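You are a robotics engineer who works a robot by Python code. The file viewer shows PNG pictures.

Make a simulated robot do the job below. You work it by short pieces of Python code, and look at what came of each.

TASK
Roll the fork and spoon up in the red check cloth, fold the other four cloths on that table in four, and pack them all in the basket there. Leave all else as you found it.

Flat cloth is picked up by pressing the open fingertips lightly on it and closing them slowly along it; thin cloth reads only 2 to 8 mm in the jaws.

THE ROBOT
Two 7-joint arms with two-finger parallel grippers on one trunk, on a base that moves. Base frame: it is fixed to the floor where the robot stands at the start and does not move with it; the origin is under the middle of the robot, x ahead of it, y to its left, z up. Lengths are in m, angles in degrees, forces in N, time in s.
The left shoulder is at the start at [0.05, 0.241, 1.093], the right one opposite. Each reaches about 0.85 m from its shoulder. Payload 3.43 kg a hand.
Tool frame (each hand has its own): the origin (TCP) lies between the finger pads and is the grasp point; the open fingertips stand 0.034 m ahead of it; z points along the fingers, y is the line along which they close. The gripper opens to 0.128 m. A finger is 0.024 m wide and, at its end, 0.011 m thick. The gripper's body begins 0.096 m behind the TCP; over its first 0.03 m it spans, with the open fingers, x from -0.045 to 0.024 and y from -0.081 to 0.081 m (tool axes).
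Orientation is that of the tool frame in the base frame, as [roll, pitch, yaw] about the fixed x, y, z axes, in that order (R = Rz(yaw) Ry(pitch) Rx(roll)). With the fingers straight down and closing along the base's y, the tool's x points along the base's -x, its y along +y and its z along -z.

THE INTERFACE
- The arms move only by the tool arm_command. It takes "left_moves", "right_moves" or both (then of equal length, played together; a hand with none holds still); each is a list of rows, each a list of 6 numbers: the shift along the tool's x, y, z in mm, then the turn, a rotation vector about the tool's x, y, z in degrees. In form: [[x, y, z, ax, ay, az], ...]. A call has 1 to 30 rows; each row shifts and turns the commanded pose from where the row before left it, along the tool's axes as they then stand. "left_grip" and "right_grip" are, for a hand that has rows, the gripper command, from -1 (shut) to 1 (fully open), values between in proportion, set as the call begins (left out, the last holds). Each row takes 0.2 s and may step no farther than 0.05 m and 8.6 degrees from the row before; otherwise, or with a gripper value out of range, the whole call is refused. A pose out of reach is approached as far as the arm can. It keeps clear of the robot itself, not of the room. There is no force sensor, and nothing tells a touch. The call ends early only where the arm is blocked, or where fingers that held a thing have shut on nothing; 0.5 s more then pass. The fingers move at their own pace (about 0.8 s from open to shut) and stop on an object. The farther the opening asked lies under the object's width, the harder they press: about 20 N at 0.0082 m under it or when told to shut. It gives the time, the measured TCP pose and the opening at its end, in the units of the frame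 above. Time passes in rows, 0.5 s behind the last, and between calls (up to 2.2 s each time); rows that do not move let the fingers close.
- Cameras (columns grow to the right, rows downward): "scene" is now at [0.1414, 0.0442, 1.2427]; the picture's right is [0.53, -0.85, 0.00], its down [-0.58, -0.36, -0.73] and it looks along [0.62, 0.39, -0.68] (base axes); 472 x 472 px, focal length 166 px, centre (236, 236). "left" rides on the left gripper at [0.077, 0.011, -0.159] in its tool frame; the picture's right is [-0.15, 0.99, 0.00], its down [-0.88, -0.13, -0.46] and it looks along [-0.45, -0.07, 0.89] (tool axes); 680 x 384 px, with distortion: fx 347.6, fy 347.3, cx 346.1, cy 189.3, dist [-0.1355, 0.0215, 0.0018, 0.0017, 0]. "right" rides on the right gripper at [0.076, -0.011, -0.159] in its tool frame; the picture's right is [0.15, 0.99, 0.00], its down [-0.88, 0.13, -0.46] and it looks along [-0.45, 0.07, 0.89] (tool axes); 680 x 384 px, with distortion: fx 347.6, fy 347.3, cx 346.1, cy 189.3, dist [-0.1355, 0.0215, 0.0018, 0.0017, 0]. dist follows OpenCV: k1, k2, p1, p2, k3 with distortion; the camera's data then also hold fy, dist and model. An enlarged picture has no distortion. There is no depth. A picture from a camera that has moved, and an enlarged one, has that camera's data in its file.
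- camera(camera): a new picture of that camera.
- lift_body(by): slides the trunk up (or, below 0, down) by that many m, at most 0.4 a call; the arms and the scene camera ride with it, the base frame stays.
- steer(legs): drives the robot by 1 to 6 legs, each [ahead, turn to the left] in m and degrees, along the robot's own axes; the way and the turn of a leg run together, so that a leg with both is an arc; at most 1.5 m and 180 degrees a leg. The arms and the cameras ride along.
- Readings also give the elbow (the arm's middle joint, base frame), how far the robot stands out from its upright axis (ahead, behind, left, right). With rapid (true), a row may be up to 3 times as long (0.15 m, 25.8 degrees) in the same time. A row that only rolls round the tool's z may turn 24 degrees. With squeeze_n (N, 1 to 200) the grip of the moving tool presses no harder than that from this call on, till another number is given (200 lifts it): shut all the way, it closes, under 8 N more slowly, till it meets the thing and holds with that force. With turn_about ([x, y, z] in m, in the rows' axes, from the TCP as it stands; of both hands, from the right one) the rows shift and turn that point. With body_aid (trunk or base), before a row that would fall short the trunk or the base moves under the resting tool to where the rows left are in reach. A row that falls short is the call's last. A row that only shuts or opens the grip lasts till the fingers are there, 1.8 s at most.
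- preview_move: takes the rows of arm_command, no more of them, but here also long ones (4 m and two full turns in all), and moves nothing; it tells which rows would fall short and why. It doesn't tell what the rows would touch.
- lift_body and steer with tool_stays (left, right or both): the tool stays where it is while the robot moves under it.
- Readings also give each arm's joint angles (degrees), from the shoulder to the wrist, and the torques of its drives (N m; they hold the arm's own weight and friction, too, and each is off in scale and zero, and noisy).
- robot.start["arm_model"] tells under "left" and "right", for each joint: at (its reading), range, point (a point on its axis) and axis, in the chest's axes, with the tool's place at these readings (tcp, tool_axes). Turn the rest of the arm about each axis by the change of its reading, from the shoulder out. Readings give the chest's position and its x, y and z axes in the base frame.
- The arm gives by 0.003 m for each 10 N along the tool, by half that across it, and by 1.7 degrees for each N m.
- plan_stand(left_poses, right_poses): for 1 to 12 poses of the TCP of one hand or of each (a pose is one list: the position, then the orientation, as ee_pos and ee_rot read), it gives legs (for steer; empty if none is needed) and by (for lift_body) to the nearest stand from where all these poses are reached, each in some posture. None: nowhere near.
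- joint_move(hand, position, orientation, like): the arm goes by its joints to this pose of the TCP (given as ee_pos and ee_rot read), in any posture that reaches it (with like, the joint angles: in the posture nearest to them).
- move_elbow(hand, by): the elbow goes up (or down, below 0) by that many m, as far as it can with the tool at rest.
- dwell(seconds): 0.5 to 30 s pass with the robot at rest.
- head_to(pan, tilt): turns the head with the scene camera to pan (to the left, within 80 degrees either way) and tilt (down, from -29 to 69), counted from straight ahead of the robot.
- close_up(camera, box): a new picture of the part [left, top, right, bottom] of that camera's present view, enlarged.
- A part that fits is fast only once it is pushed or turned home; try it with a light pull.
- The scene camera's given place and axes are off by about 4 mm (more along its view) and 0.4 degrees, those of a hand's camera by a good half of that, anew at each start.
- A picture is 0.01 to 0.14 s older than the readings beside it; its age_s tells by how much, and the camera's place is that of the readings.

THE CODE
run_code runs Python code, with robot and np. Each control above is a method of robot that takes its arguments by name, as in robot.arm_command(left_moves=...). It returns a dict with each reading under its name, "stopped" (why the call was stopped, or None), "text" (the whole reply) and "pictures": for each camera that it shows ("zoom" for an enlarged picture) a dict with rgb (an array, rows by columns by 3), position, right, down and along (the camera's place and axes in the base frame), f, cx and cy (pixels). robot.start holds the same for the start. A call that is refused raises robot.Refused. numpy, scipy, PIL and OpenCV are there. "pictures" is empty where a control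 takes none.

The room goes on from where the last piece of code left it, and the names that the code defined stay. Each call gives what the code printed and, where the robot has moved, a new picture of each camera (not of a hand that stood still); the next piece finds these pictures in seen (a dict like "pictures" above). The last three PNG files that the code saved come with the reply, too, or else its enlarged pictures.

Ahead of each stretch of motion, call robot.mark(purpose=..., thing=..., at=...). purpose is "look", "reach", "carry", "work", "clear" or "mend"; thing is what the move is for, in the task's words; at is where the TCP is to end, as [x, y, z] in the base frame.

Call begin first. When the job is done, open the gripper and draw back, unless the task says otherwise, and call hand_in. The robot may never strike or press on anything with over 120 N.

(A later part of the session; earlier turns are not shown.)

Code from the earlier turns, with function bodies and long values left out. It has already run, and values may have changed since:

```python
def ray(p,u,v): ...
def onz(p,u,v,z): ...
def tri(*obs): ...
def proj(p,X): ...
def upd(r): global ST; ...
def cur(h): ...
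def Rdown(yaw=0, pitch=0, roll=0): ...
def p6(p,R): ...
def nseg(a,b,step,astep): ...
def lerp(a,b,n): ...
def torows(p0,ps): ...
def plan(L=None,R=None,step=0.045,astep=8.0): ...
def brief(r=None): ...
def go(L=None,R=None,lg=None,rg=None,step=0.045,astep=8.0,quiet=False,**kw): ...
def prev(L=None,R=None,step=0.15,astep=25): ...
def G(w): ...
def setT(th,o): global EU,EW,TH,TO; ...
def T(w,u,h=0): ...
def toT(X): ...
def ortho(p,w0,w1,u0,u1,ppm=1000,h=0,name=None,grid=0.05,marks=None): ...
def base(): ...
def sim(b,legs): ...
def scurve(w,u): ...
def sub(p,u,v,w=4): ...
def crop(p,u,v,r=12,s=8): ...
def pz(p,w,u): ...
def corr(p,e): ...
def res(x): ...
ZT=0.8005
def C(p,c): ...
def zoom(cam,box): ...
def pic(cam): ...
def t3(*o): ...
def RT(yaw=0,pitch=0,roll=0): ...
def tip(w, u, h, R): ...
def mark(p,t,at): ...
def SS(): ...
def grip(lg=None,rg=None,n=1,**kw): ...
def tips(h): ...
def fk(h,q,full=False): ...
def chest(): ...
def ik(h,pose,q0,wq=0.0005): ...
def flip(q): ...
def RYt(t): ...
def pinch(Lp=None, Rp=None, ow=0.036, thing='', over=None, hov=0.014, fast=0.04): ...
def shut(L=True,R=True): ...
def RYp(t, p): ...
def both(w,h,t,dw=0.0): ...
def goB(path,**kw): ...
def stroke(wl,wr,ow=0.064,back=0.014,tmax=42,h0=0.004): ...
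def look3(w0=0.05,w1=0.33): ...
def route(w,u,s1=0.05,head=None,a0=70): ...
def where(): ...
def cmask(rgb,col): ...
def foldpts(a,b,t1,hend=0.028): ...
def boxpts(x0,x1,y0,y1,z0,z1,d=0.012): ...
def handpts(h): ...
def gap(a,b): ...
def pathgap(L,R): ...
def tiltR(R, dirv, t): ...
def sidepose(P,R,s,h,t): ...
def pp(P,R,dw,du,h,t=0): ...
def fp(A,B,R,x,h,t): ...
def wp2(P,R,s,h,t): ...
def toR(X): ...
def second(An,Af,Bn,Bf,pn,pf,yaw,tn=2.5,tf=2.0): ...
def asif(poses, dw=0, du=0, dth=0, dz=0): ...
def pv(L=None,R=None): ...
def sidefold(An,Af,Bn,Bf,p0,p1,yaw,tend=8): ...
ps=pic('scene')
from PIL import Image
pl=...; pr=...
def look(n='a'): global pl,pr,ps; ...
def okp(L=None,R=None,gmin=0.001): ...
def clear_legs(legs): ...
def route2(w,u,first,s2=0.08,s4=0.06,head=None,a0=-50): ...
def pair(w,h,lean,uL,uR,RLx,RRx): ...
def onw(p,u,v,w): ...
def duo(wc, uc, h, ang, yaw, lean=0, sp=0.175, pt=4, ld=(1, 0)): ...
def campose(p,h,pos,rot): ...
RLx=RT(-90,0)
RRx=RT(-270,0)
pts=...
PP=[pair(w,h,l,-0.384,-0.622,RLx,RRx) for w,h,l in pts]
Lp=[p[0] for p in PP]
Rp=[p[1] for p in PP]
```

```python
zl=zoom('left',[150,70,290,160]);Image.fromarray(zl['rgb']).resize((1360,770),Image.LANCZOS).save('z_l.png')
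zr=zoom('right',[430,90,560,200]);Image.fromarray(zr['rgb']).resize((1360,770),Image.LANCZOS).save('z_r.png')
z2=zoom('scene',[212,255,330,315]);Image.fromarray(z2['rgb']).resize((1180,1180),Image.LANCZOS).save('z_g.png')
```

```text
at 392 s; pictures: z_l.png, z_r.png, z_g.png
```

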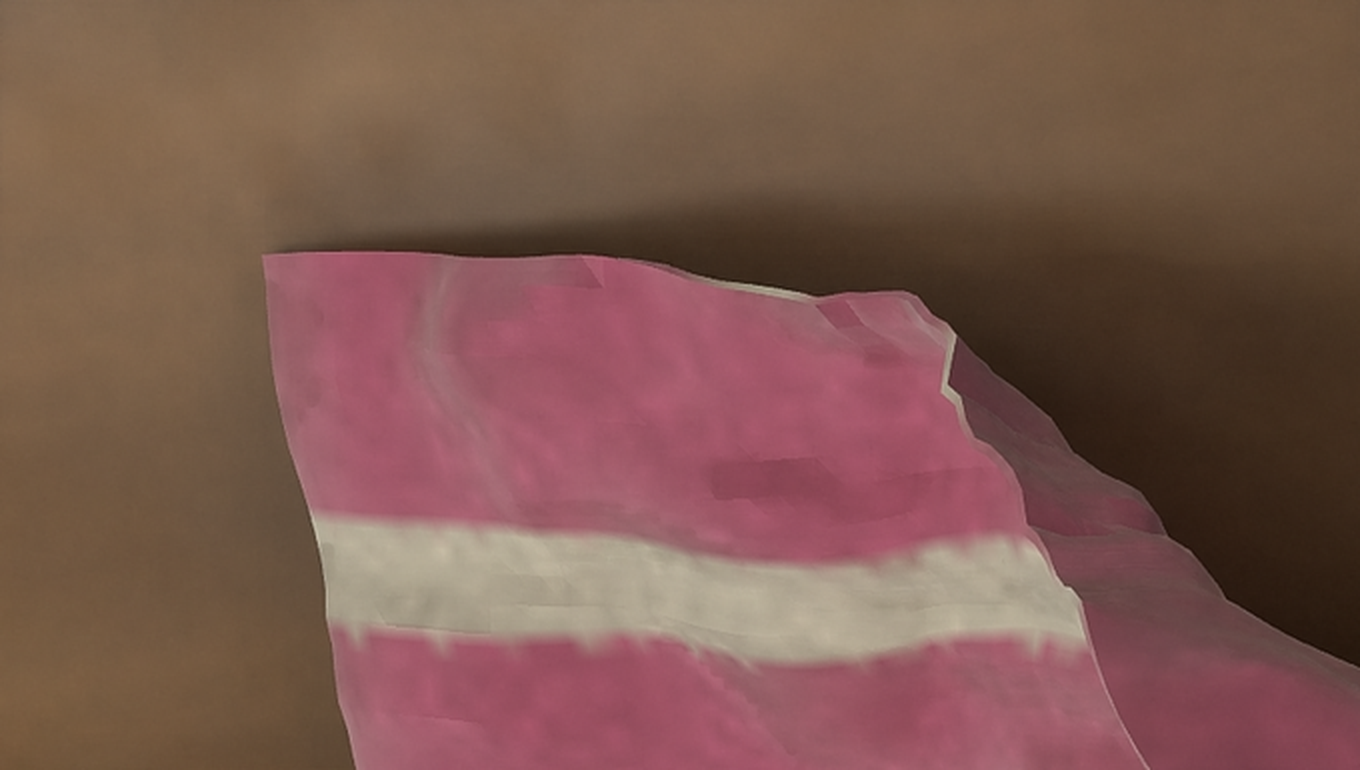

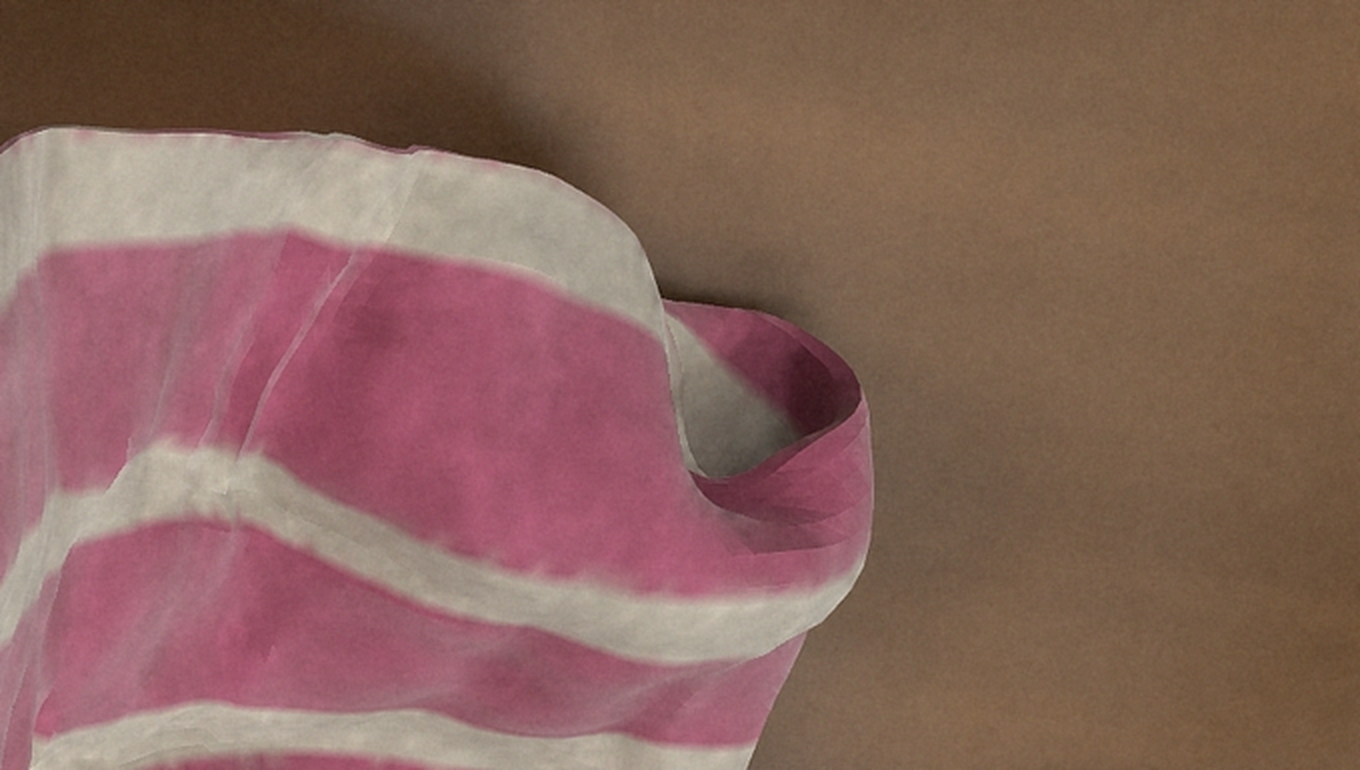

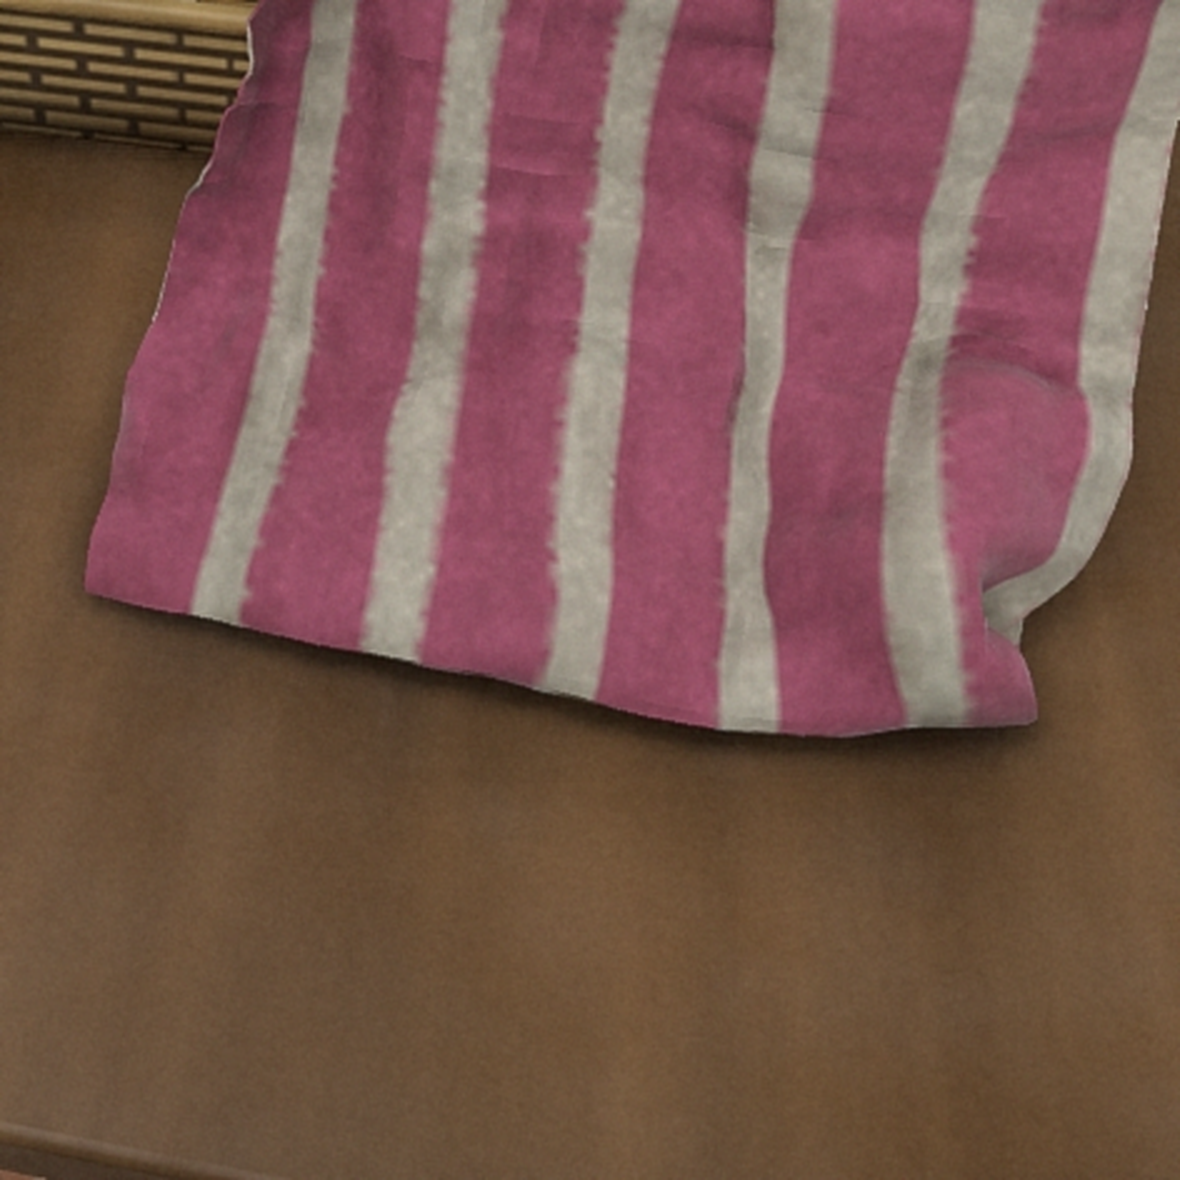

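```python
for lean in (0,8,14):
    pts=[(0.25,0.29,-6),(0.15,0.39,-4),(0.05,0.445,lean/2),(-0.03,0.45,lean)]
    PP=[pair(w,h,l,-0.384,-0.62,RLx,RRx) for w,h,l in pts];Lp=[p[0] for p in PP];Rp=[p[1] for p in PP]
    print(lean,end=' ');okp(Lp,Rp)
```

```text
0 [0.086, 0.086, 0.086, 0.086] left hand would fall short: row 7 (row 7: the arm would meet the robot's body; short by 0.034 m and 0.0 degrees; no clear pos || right hand would fall short: row 6, 7 (row 6: joint 1, 6 at its end (1 is at the shoulder); short by 0.005 m and 0.0 degrees;
8 [0.086, 0.086, 0.086, 0.086] left hand would fall short: row 7 (row 7: joint 5, 6 at its end (1 is at the shoulder); short by 0.058 m and 3.0 degrees; no  || right hand would fall short: row 6, 7 (row 6: joint 1, 6 at its end (1 is at the shoulder); short by 0.014 m and 1.0 degrees;
14 [0.086, 0.086, 0.086, 0.086] left hand would fall short: row 6, 7 (row 6: joint 5, 6 at its end (1 is at the shoulder); short by 0.018 m and 2.0 degrees;  || right hand would fall short: row 6, 7 (row 6: joint 1, 6 at its end (1 is at the shoulder); short by 0.019 m and 2.0 degrees;
at 392 s; pictures: scene
```

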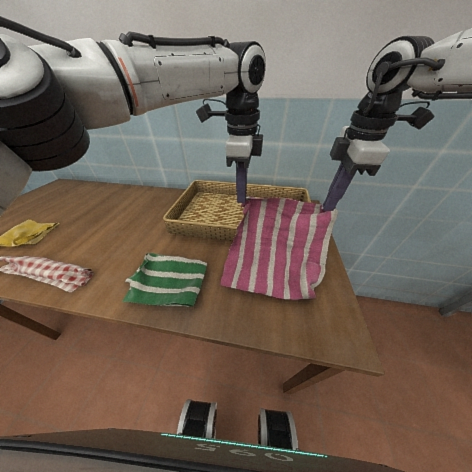

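```python
def pair2(w,h,lean,out,uL,uR,RLx=RLx,RRx=RRx): return tip(w,uL,h,tiltR(tiltR(RLx,(0,1),out),(1,0),lean)),tip(w,uR,h,tiltR(tiltR(RRx,(0,-1),out),(1,0),lean))
for out,lean in ((25,0),(40,0),(40,10),(55,10),(55,20),(30,-10)):
    pts=[(0.25,0.29,-6,out*0.35),(0.15,0.39,-3,out*0.75),(0.05,0.445,lean/2,out),(-0.04,0.45,lean,out),(-0.055,0.33,12,out*0.7),(-0.05,0.2,18,out*0.3)]
    PP=[pair2(w,h,l,o,-0.384,-0.62) for w,h,l,o in pts];Lp=[p[0] for p in PP];Rp=[p[1] for p in PP]
    print(out,lean,end=' ');okp(Lp,Rp)
```

```text
25 0 [0.096, 0.151, 0.213, 0.214, 0.198, 0.133] every row is in reach
40 0 [0.102, 0.192, 0.215, 0.218, 0.215, 0.162] every row is in reach
40 10 [0.102, 0.192, 0.215, 0.218, 0.215, 0.162] every row is in reach
55 10 [0.107, 0.213, 0.218, 0.222, 0.217, 0.191] every row is in reach
55 20 [0.107, 0.213, 0.218, 0.222, 0.217, 0.191] every row is in reach
30 -10 [0.098, 0.165, 0.214, 0.215, 0.213, 0.142] every row is in reach
at 392 s; pictures: scene
```

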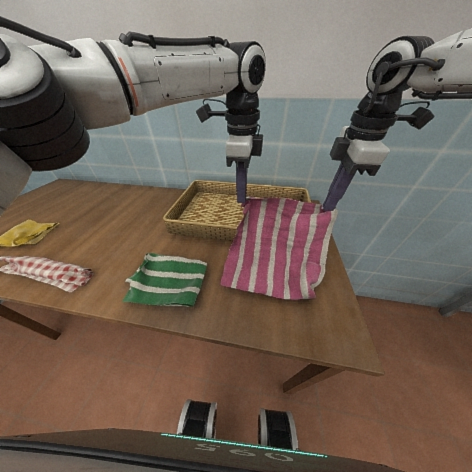

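```python
pts=[(0.255,0.29,-6,10),(0.16,0.39,-3,22),(0.06,0.445,0,30)]
PP=[pair2(w,h,l,o,-0.386,-0.62) for w,h,l,o in pts];Lp=[p[0] for p in PP];Rp=[p[1] for p in PP]
if okp(Lp,Rp):
    mark('mend','pink cloth',Lp[-1])
    go(L=Lp,R=Rp,step=0.04)
    look();Image.fromarray(ps['rgb']).resize((1180,1180),Image.LANCZOS).save('z_g.png')
```

```text
[0.097, 0.16, 0.212] every row is in reach
t 394.5 stop None | L [0.5922, -0.3481, 1.2745] [-179.7, 30.0, 102.2] 0.0023 | R [0.6462, -0.6112, 1.2736] [-179.9, 30.1, -78.3] 0.0021
at 395 s; pictures: scene, right, left, a_l.png, a_r.png, z_g.png
```

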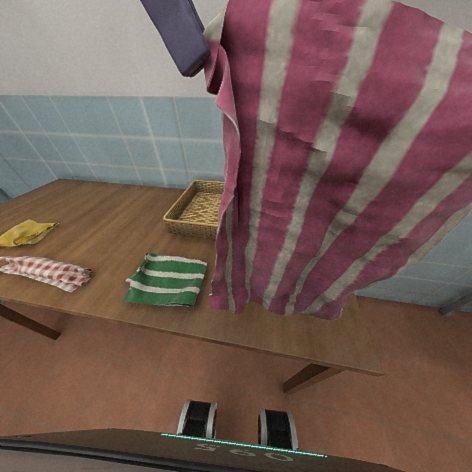

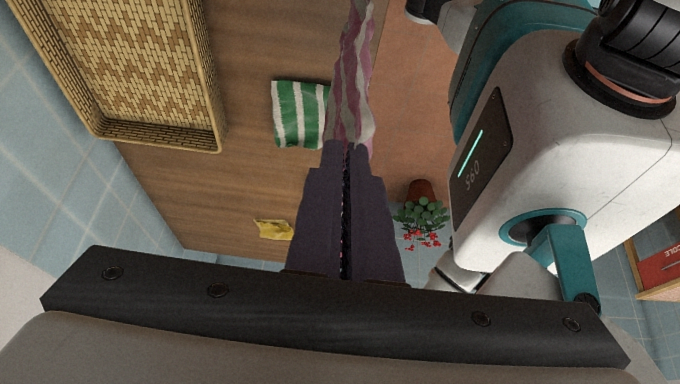

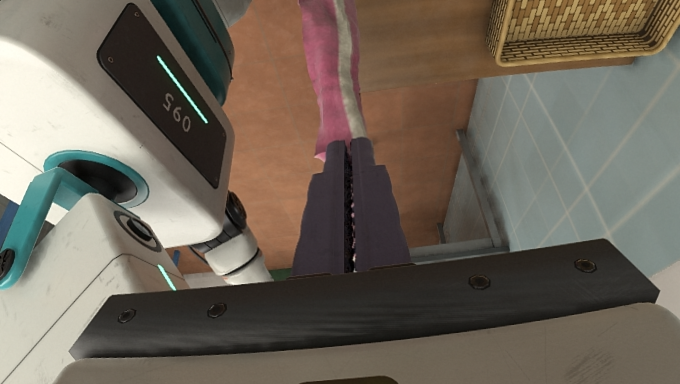

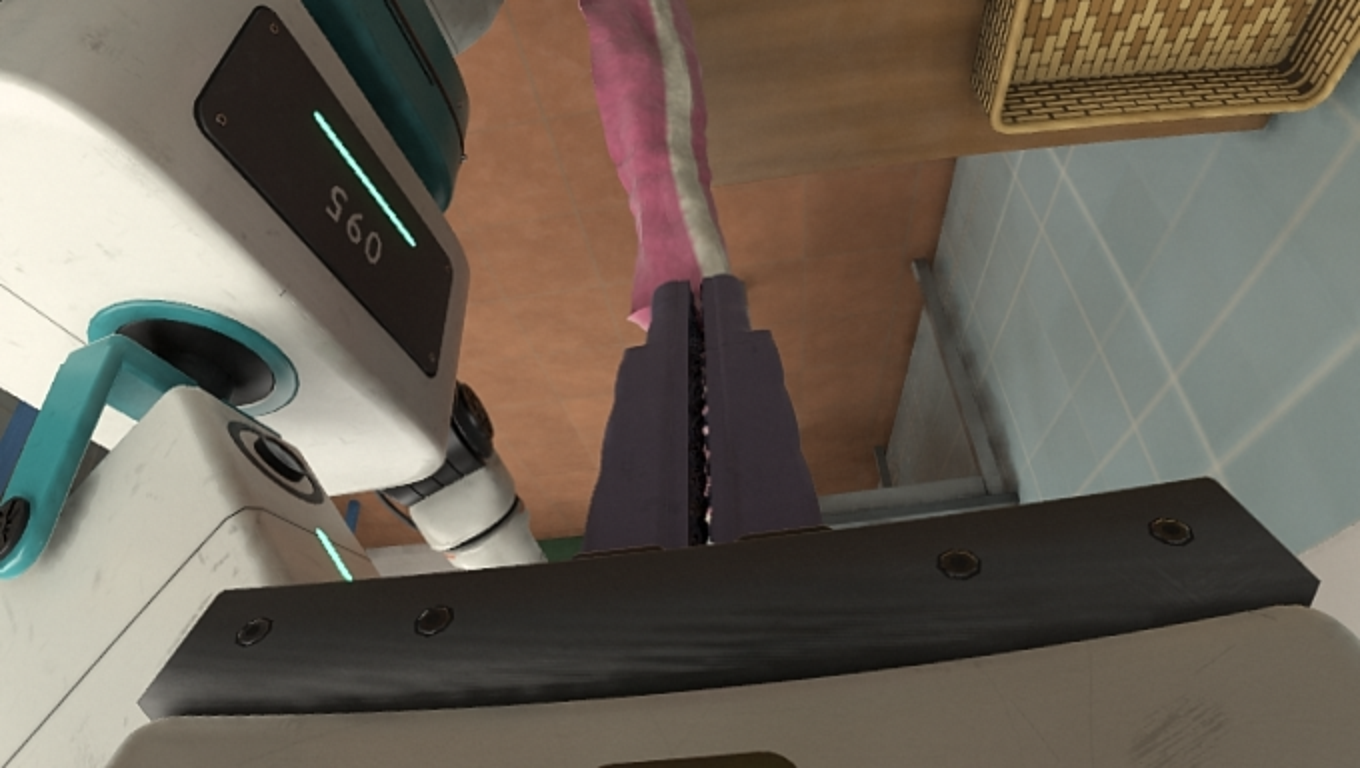

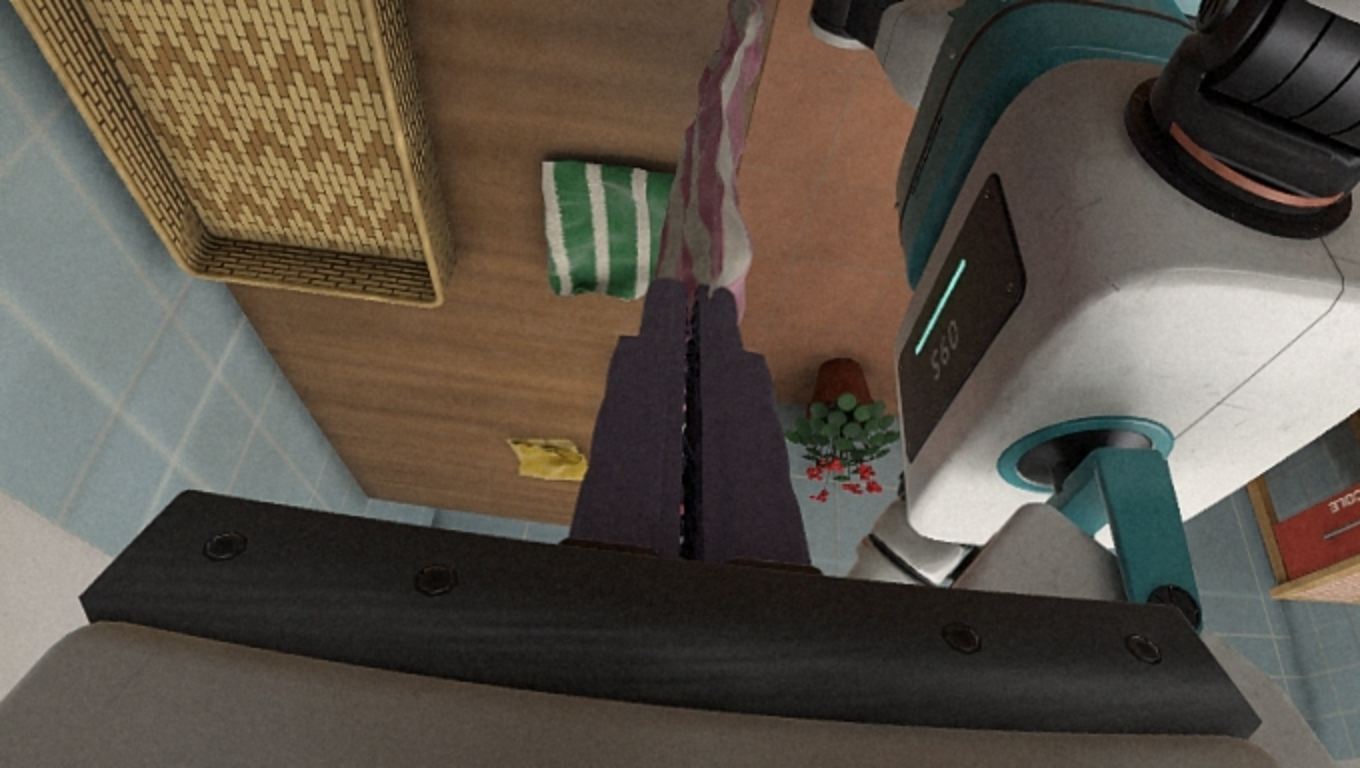

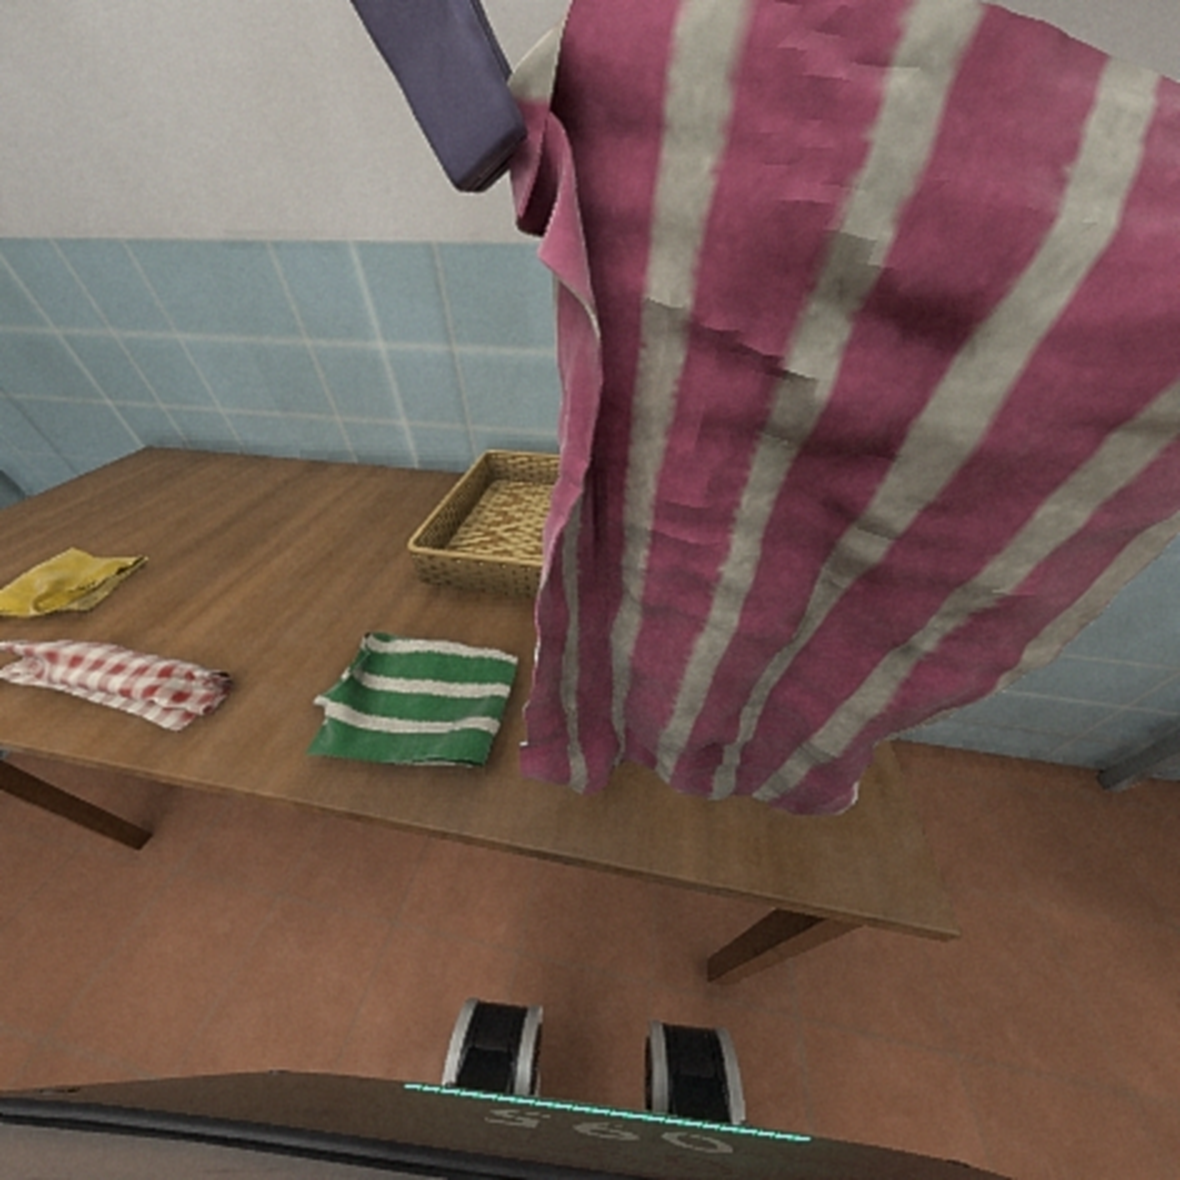

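```python
z2=zoom('scene',[200,260,360,345]);Image.fromarray(z2['rgb']).resize((1416,1416),Image.LANCZOS).save('z_g.png')
z3=zoom('scene',[160,0,280,140]);Image.fromarray(z3['rgb']).resize((944,944),Image.LANCZOS).save('z_b.png')
```

```text
at 397 s; pictures: z_g.png, z_b.png
```

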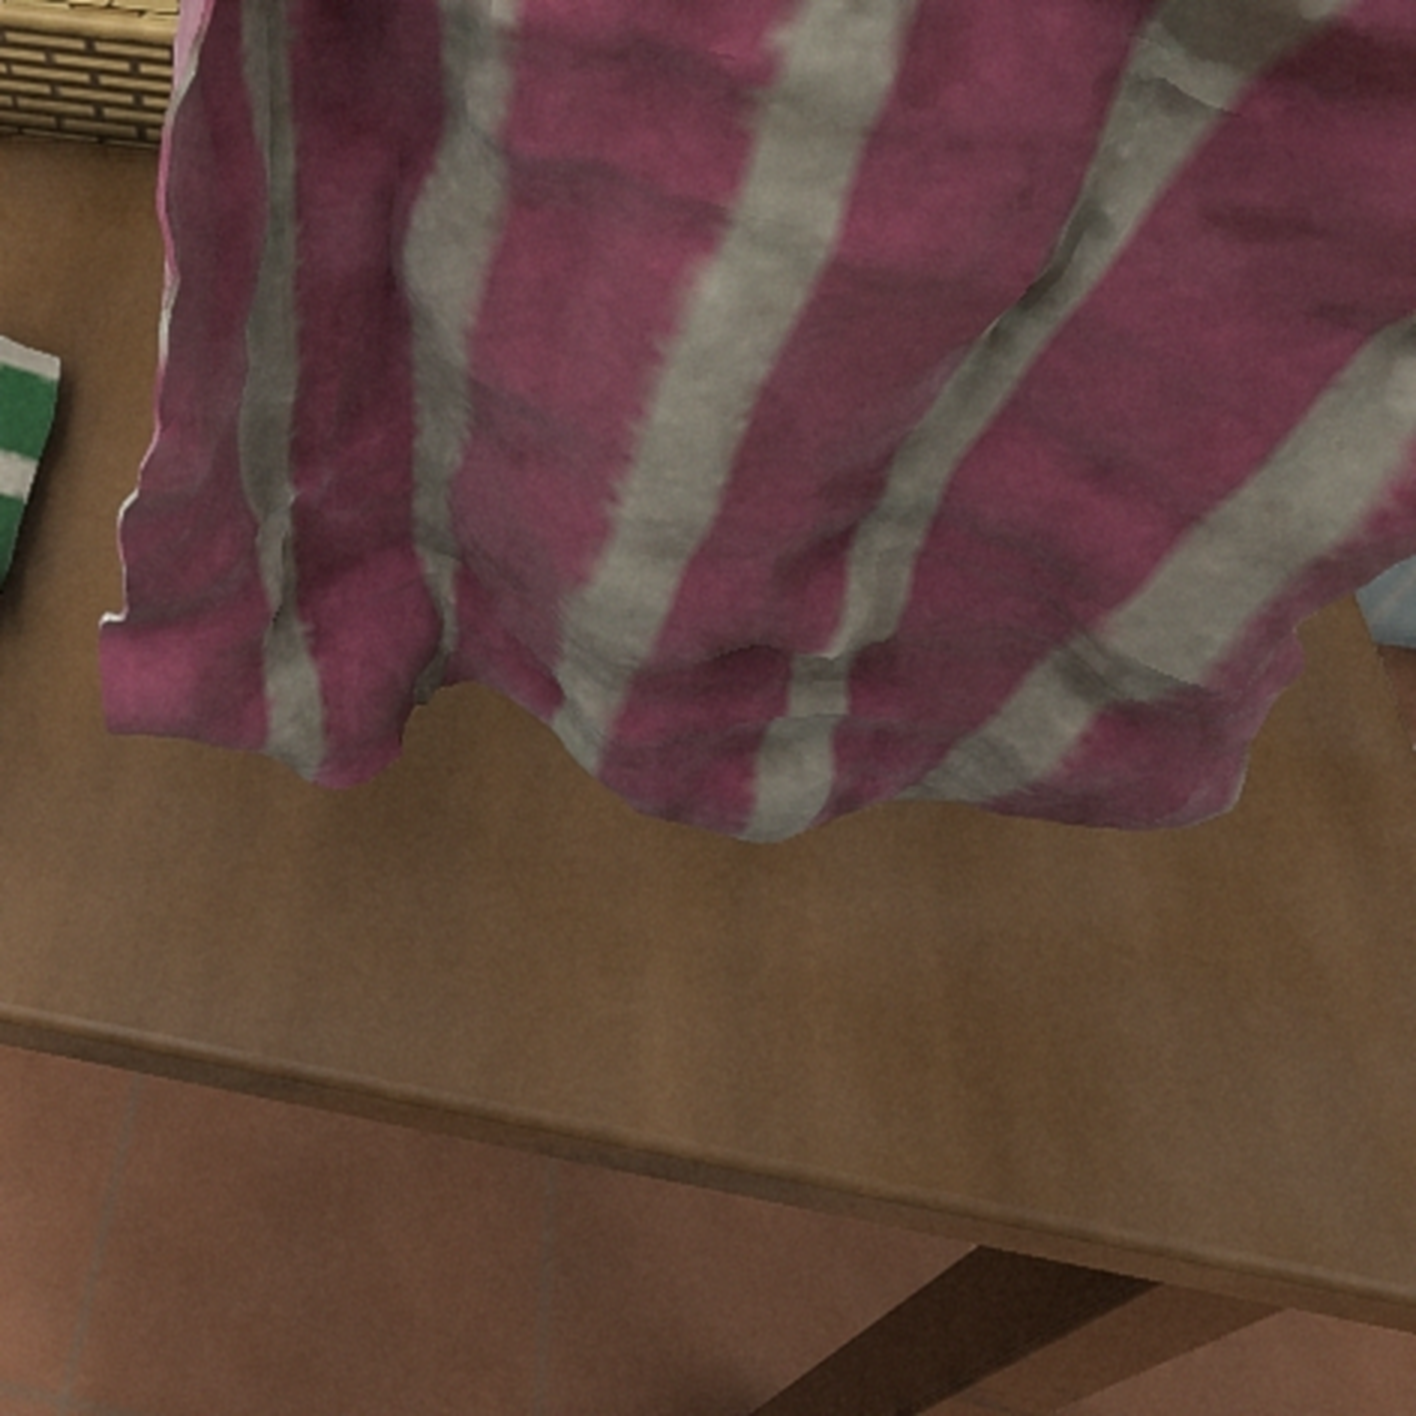

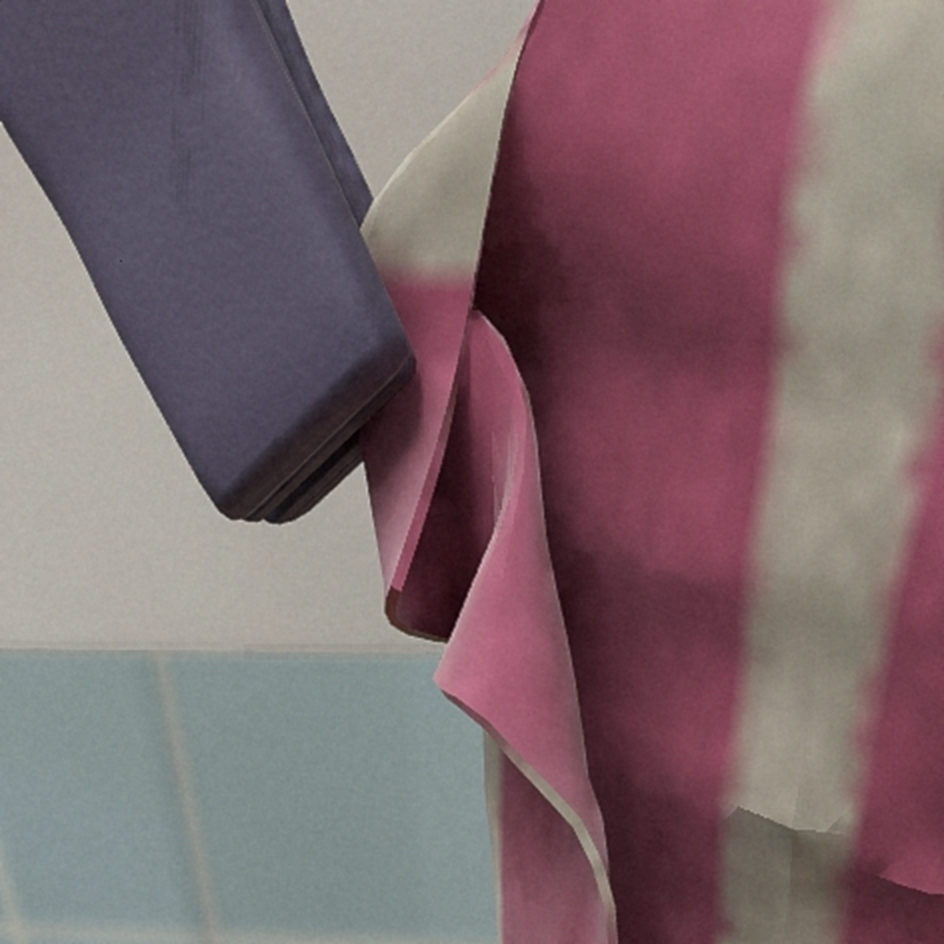

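```python
pts=[(-0.015,0.445,4,30),(-0.048,0.43,8,29),(-0.052,0.33,13,20),(-0.048,0.22,18,9),(-0.036,0.13,20,3),(0.0,0.075,19,0),(0.08,0.055,15,0),(0.2,0.055,7,0),(0.27,0.08,1,0),(0.305,0.13,-3,0),(0.315,0.19,-6,0)]
PP=[pair2(w,h,l,o,-0.386,-0.621) for w,h,l,o in pts];Lp=[p[0] for p in PP];Rp=[p[1] for p in PP]
if okp(Lp,Rp):
    mark('work','pink cloth',Lp[-1])
    go(L=Lp,R=Rp,step=[0.025,0.014,0.028,0.035,0.035,0.026,0.022,0.022,0.022,0.022,0.022])
    look();z1=zoom('scene',[185,185,365,365]);Image.fromarray(z1['rgb']).resize((1180,1180),Image.LANCZOS).save('z_g.png')
```

```text
[0.214, 0.214, 0.212, 0.141, 0.103, 0.085, 0.085, 0.085, 0.085, 0.085, 0.085] every row is in reach
t 406.1 stop None | L [0.8419, -0.3153, 1.0258] [173.8, -0.2, 101.6] 0.0021 | R [0.8889, -0.5436, 1.0251] [-174.1, -0.3, -78.0] 0.0021
at 407 s; pictures: scene, right, left, a_l.png, a_r.png, z_g.png
```

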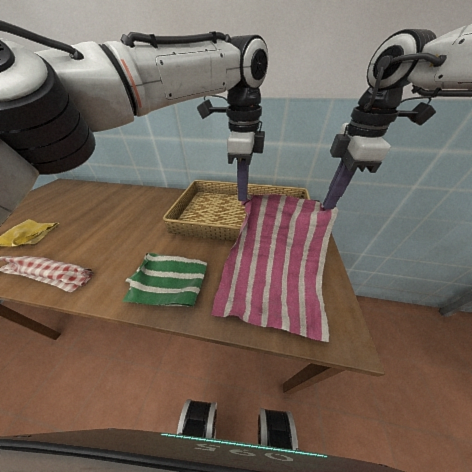

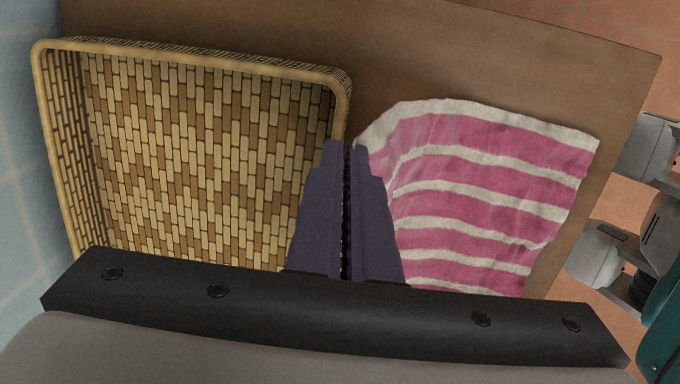

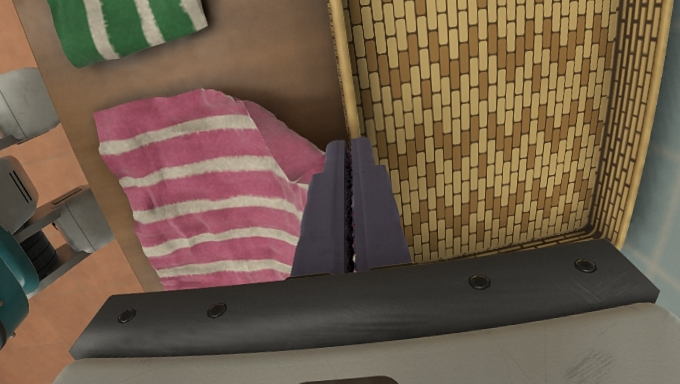

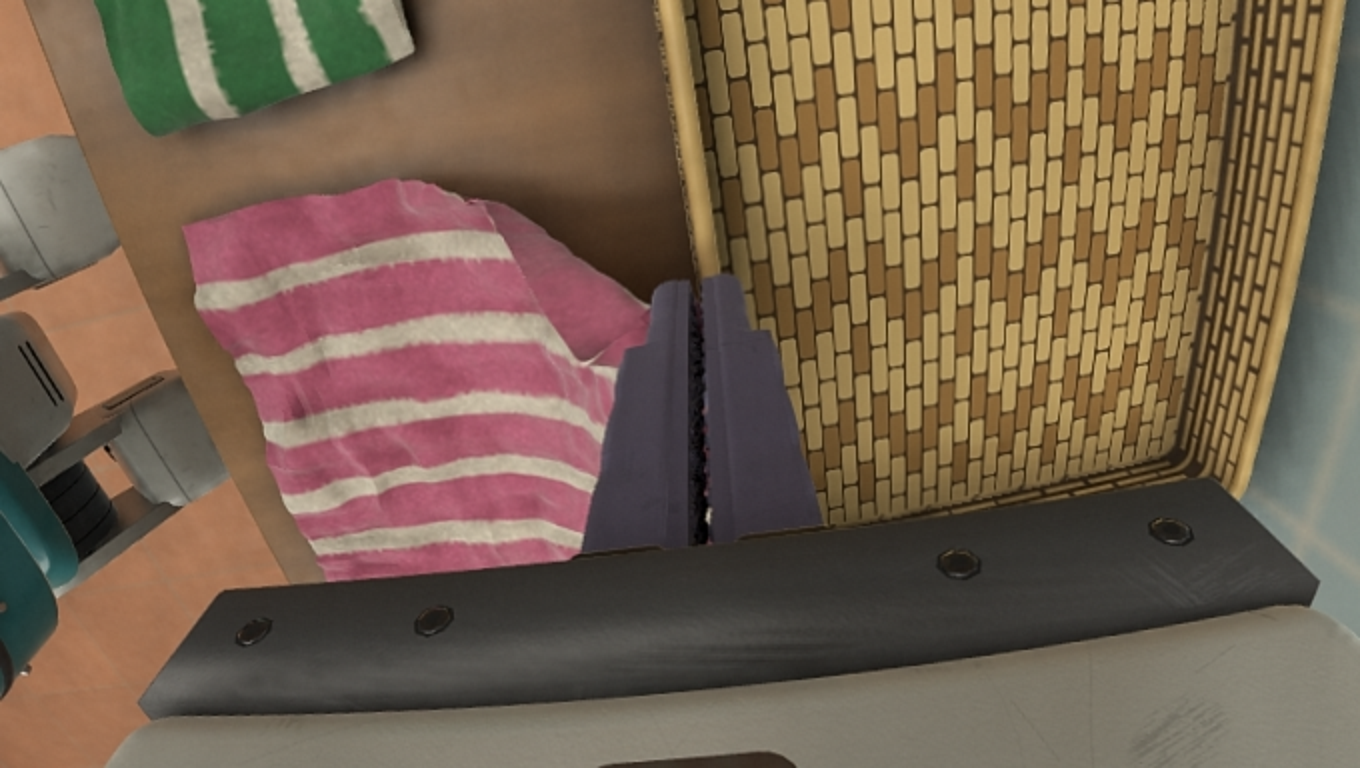

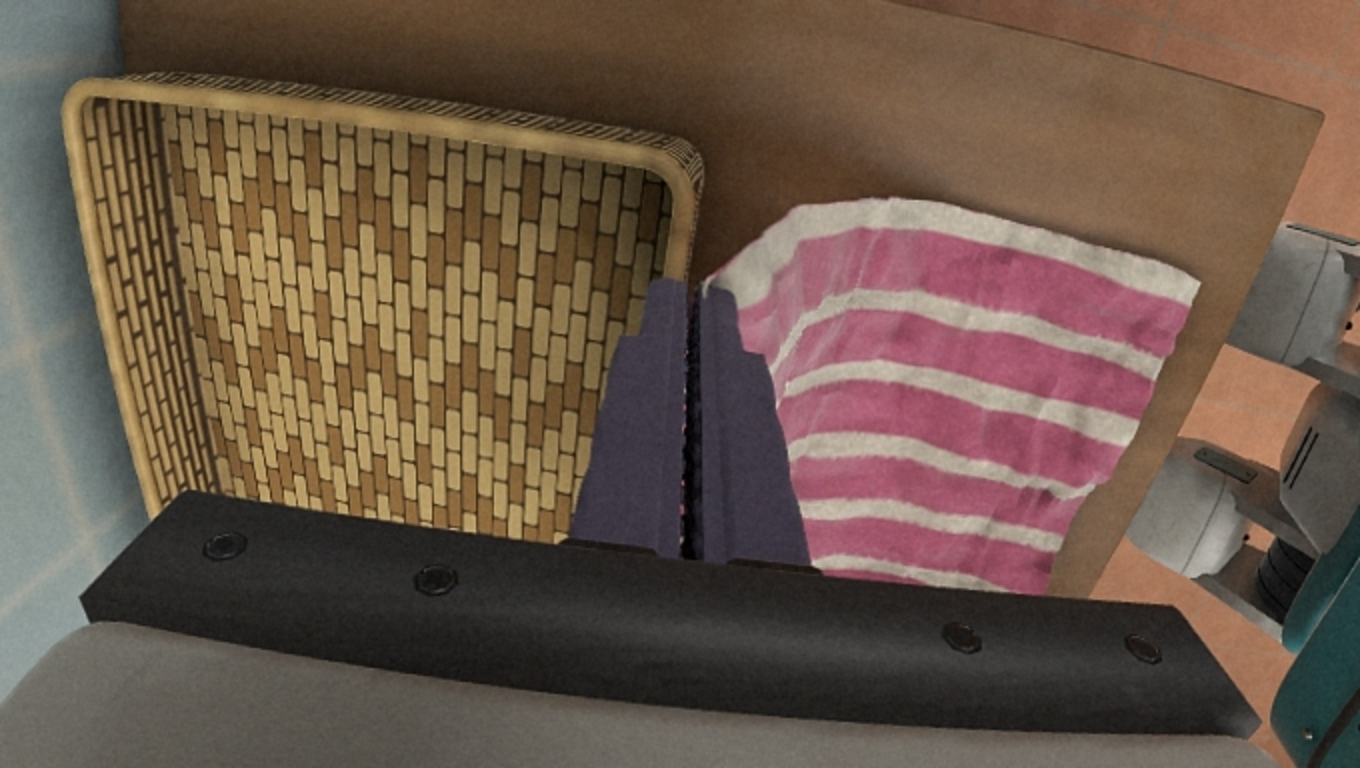

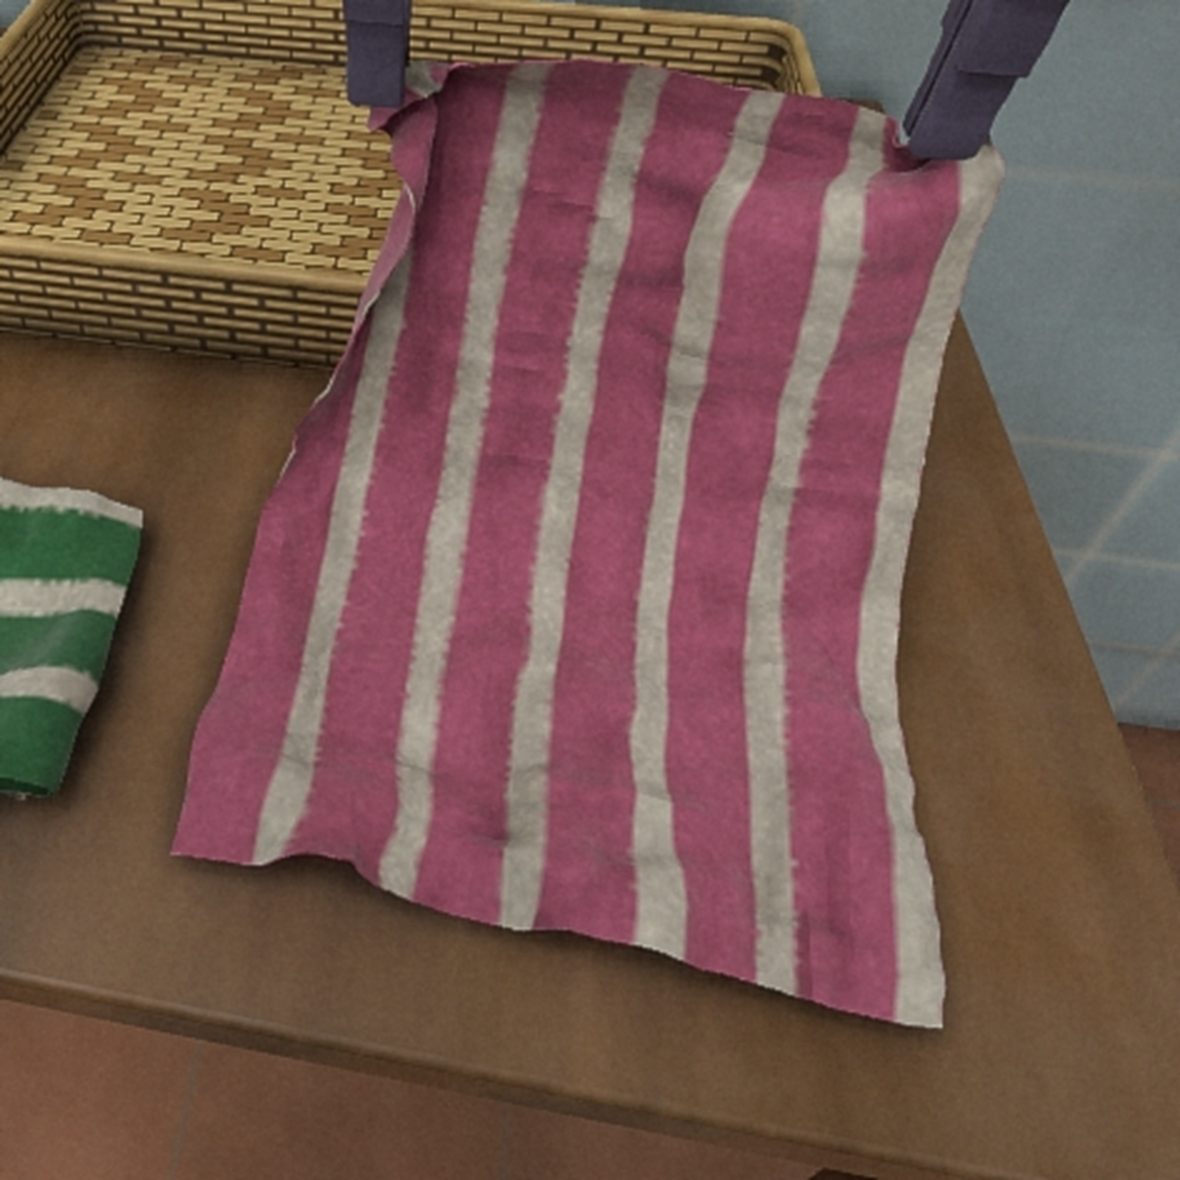

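```python
cl=t3((z1,171*0.4,853*0.4),(pl,91,113));cr=t3((z1,943*0.4,1028*0.4),(pr,600,142));print(cl,cr,toT(onz(z1,535*0.4,930*0.4,ZT+0.003)))
seq=[(0.285,0.19,-6,-115,-265),(0.255,0.182,-6,-145,-258),(0.215,0.15,-7,-170,-250)]
Lp=[tip(a,-0.386,h,tiltR(RT(yl,0),(1,0),l)) for a,h,l,yl,yr in seq]
Rp=[tip(a,-0.619,h,tiltR(RT(yr,0),(1,0),l)) for a,h,l,yl,yr in seq]
if okp(Lp,Rp):
    mark('work','pink cloth',Lp[-1])
    go(L=Lp,R=Rp,step=0.022)
    look();z1=zoom('scene',[195,205,355,365]);Image.fromarray(z1['rgb']).resize((1180,1180),Image.LANCZOS).save('z_g.png')
```

```text
(array([ 0.0541, -0.3505,  0.0074]), [0.0002, 0.0002]) (array([ 0.0427, -0.6269,  0.0091]), [0.0005, 0.0005]) [ 0.0521 -0.4892  0.003 ]
[0.08, 0.064, 0.063] every row is in reach
t 409.6 stop None | L [0.7429, -0.3354, 0.9843] [178.1, -6.9, 22.3] 0.0023 | R [0.7901, -0.5623, 0.9842] [-173.1, -2.2, -58.3] 0.0021
at 410 s; pictures: scene, right, left, a_l.png, a_r.png, z_g.png
```

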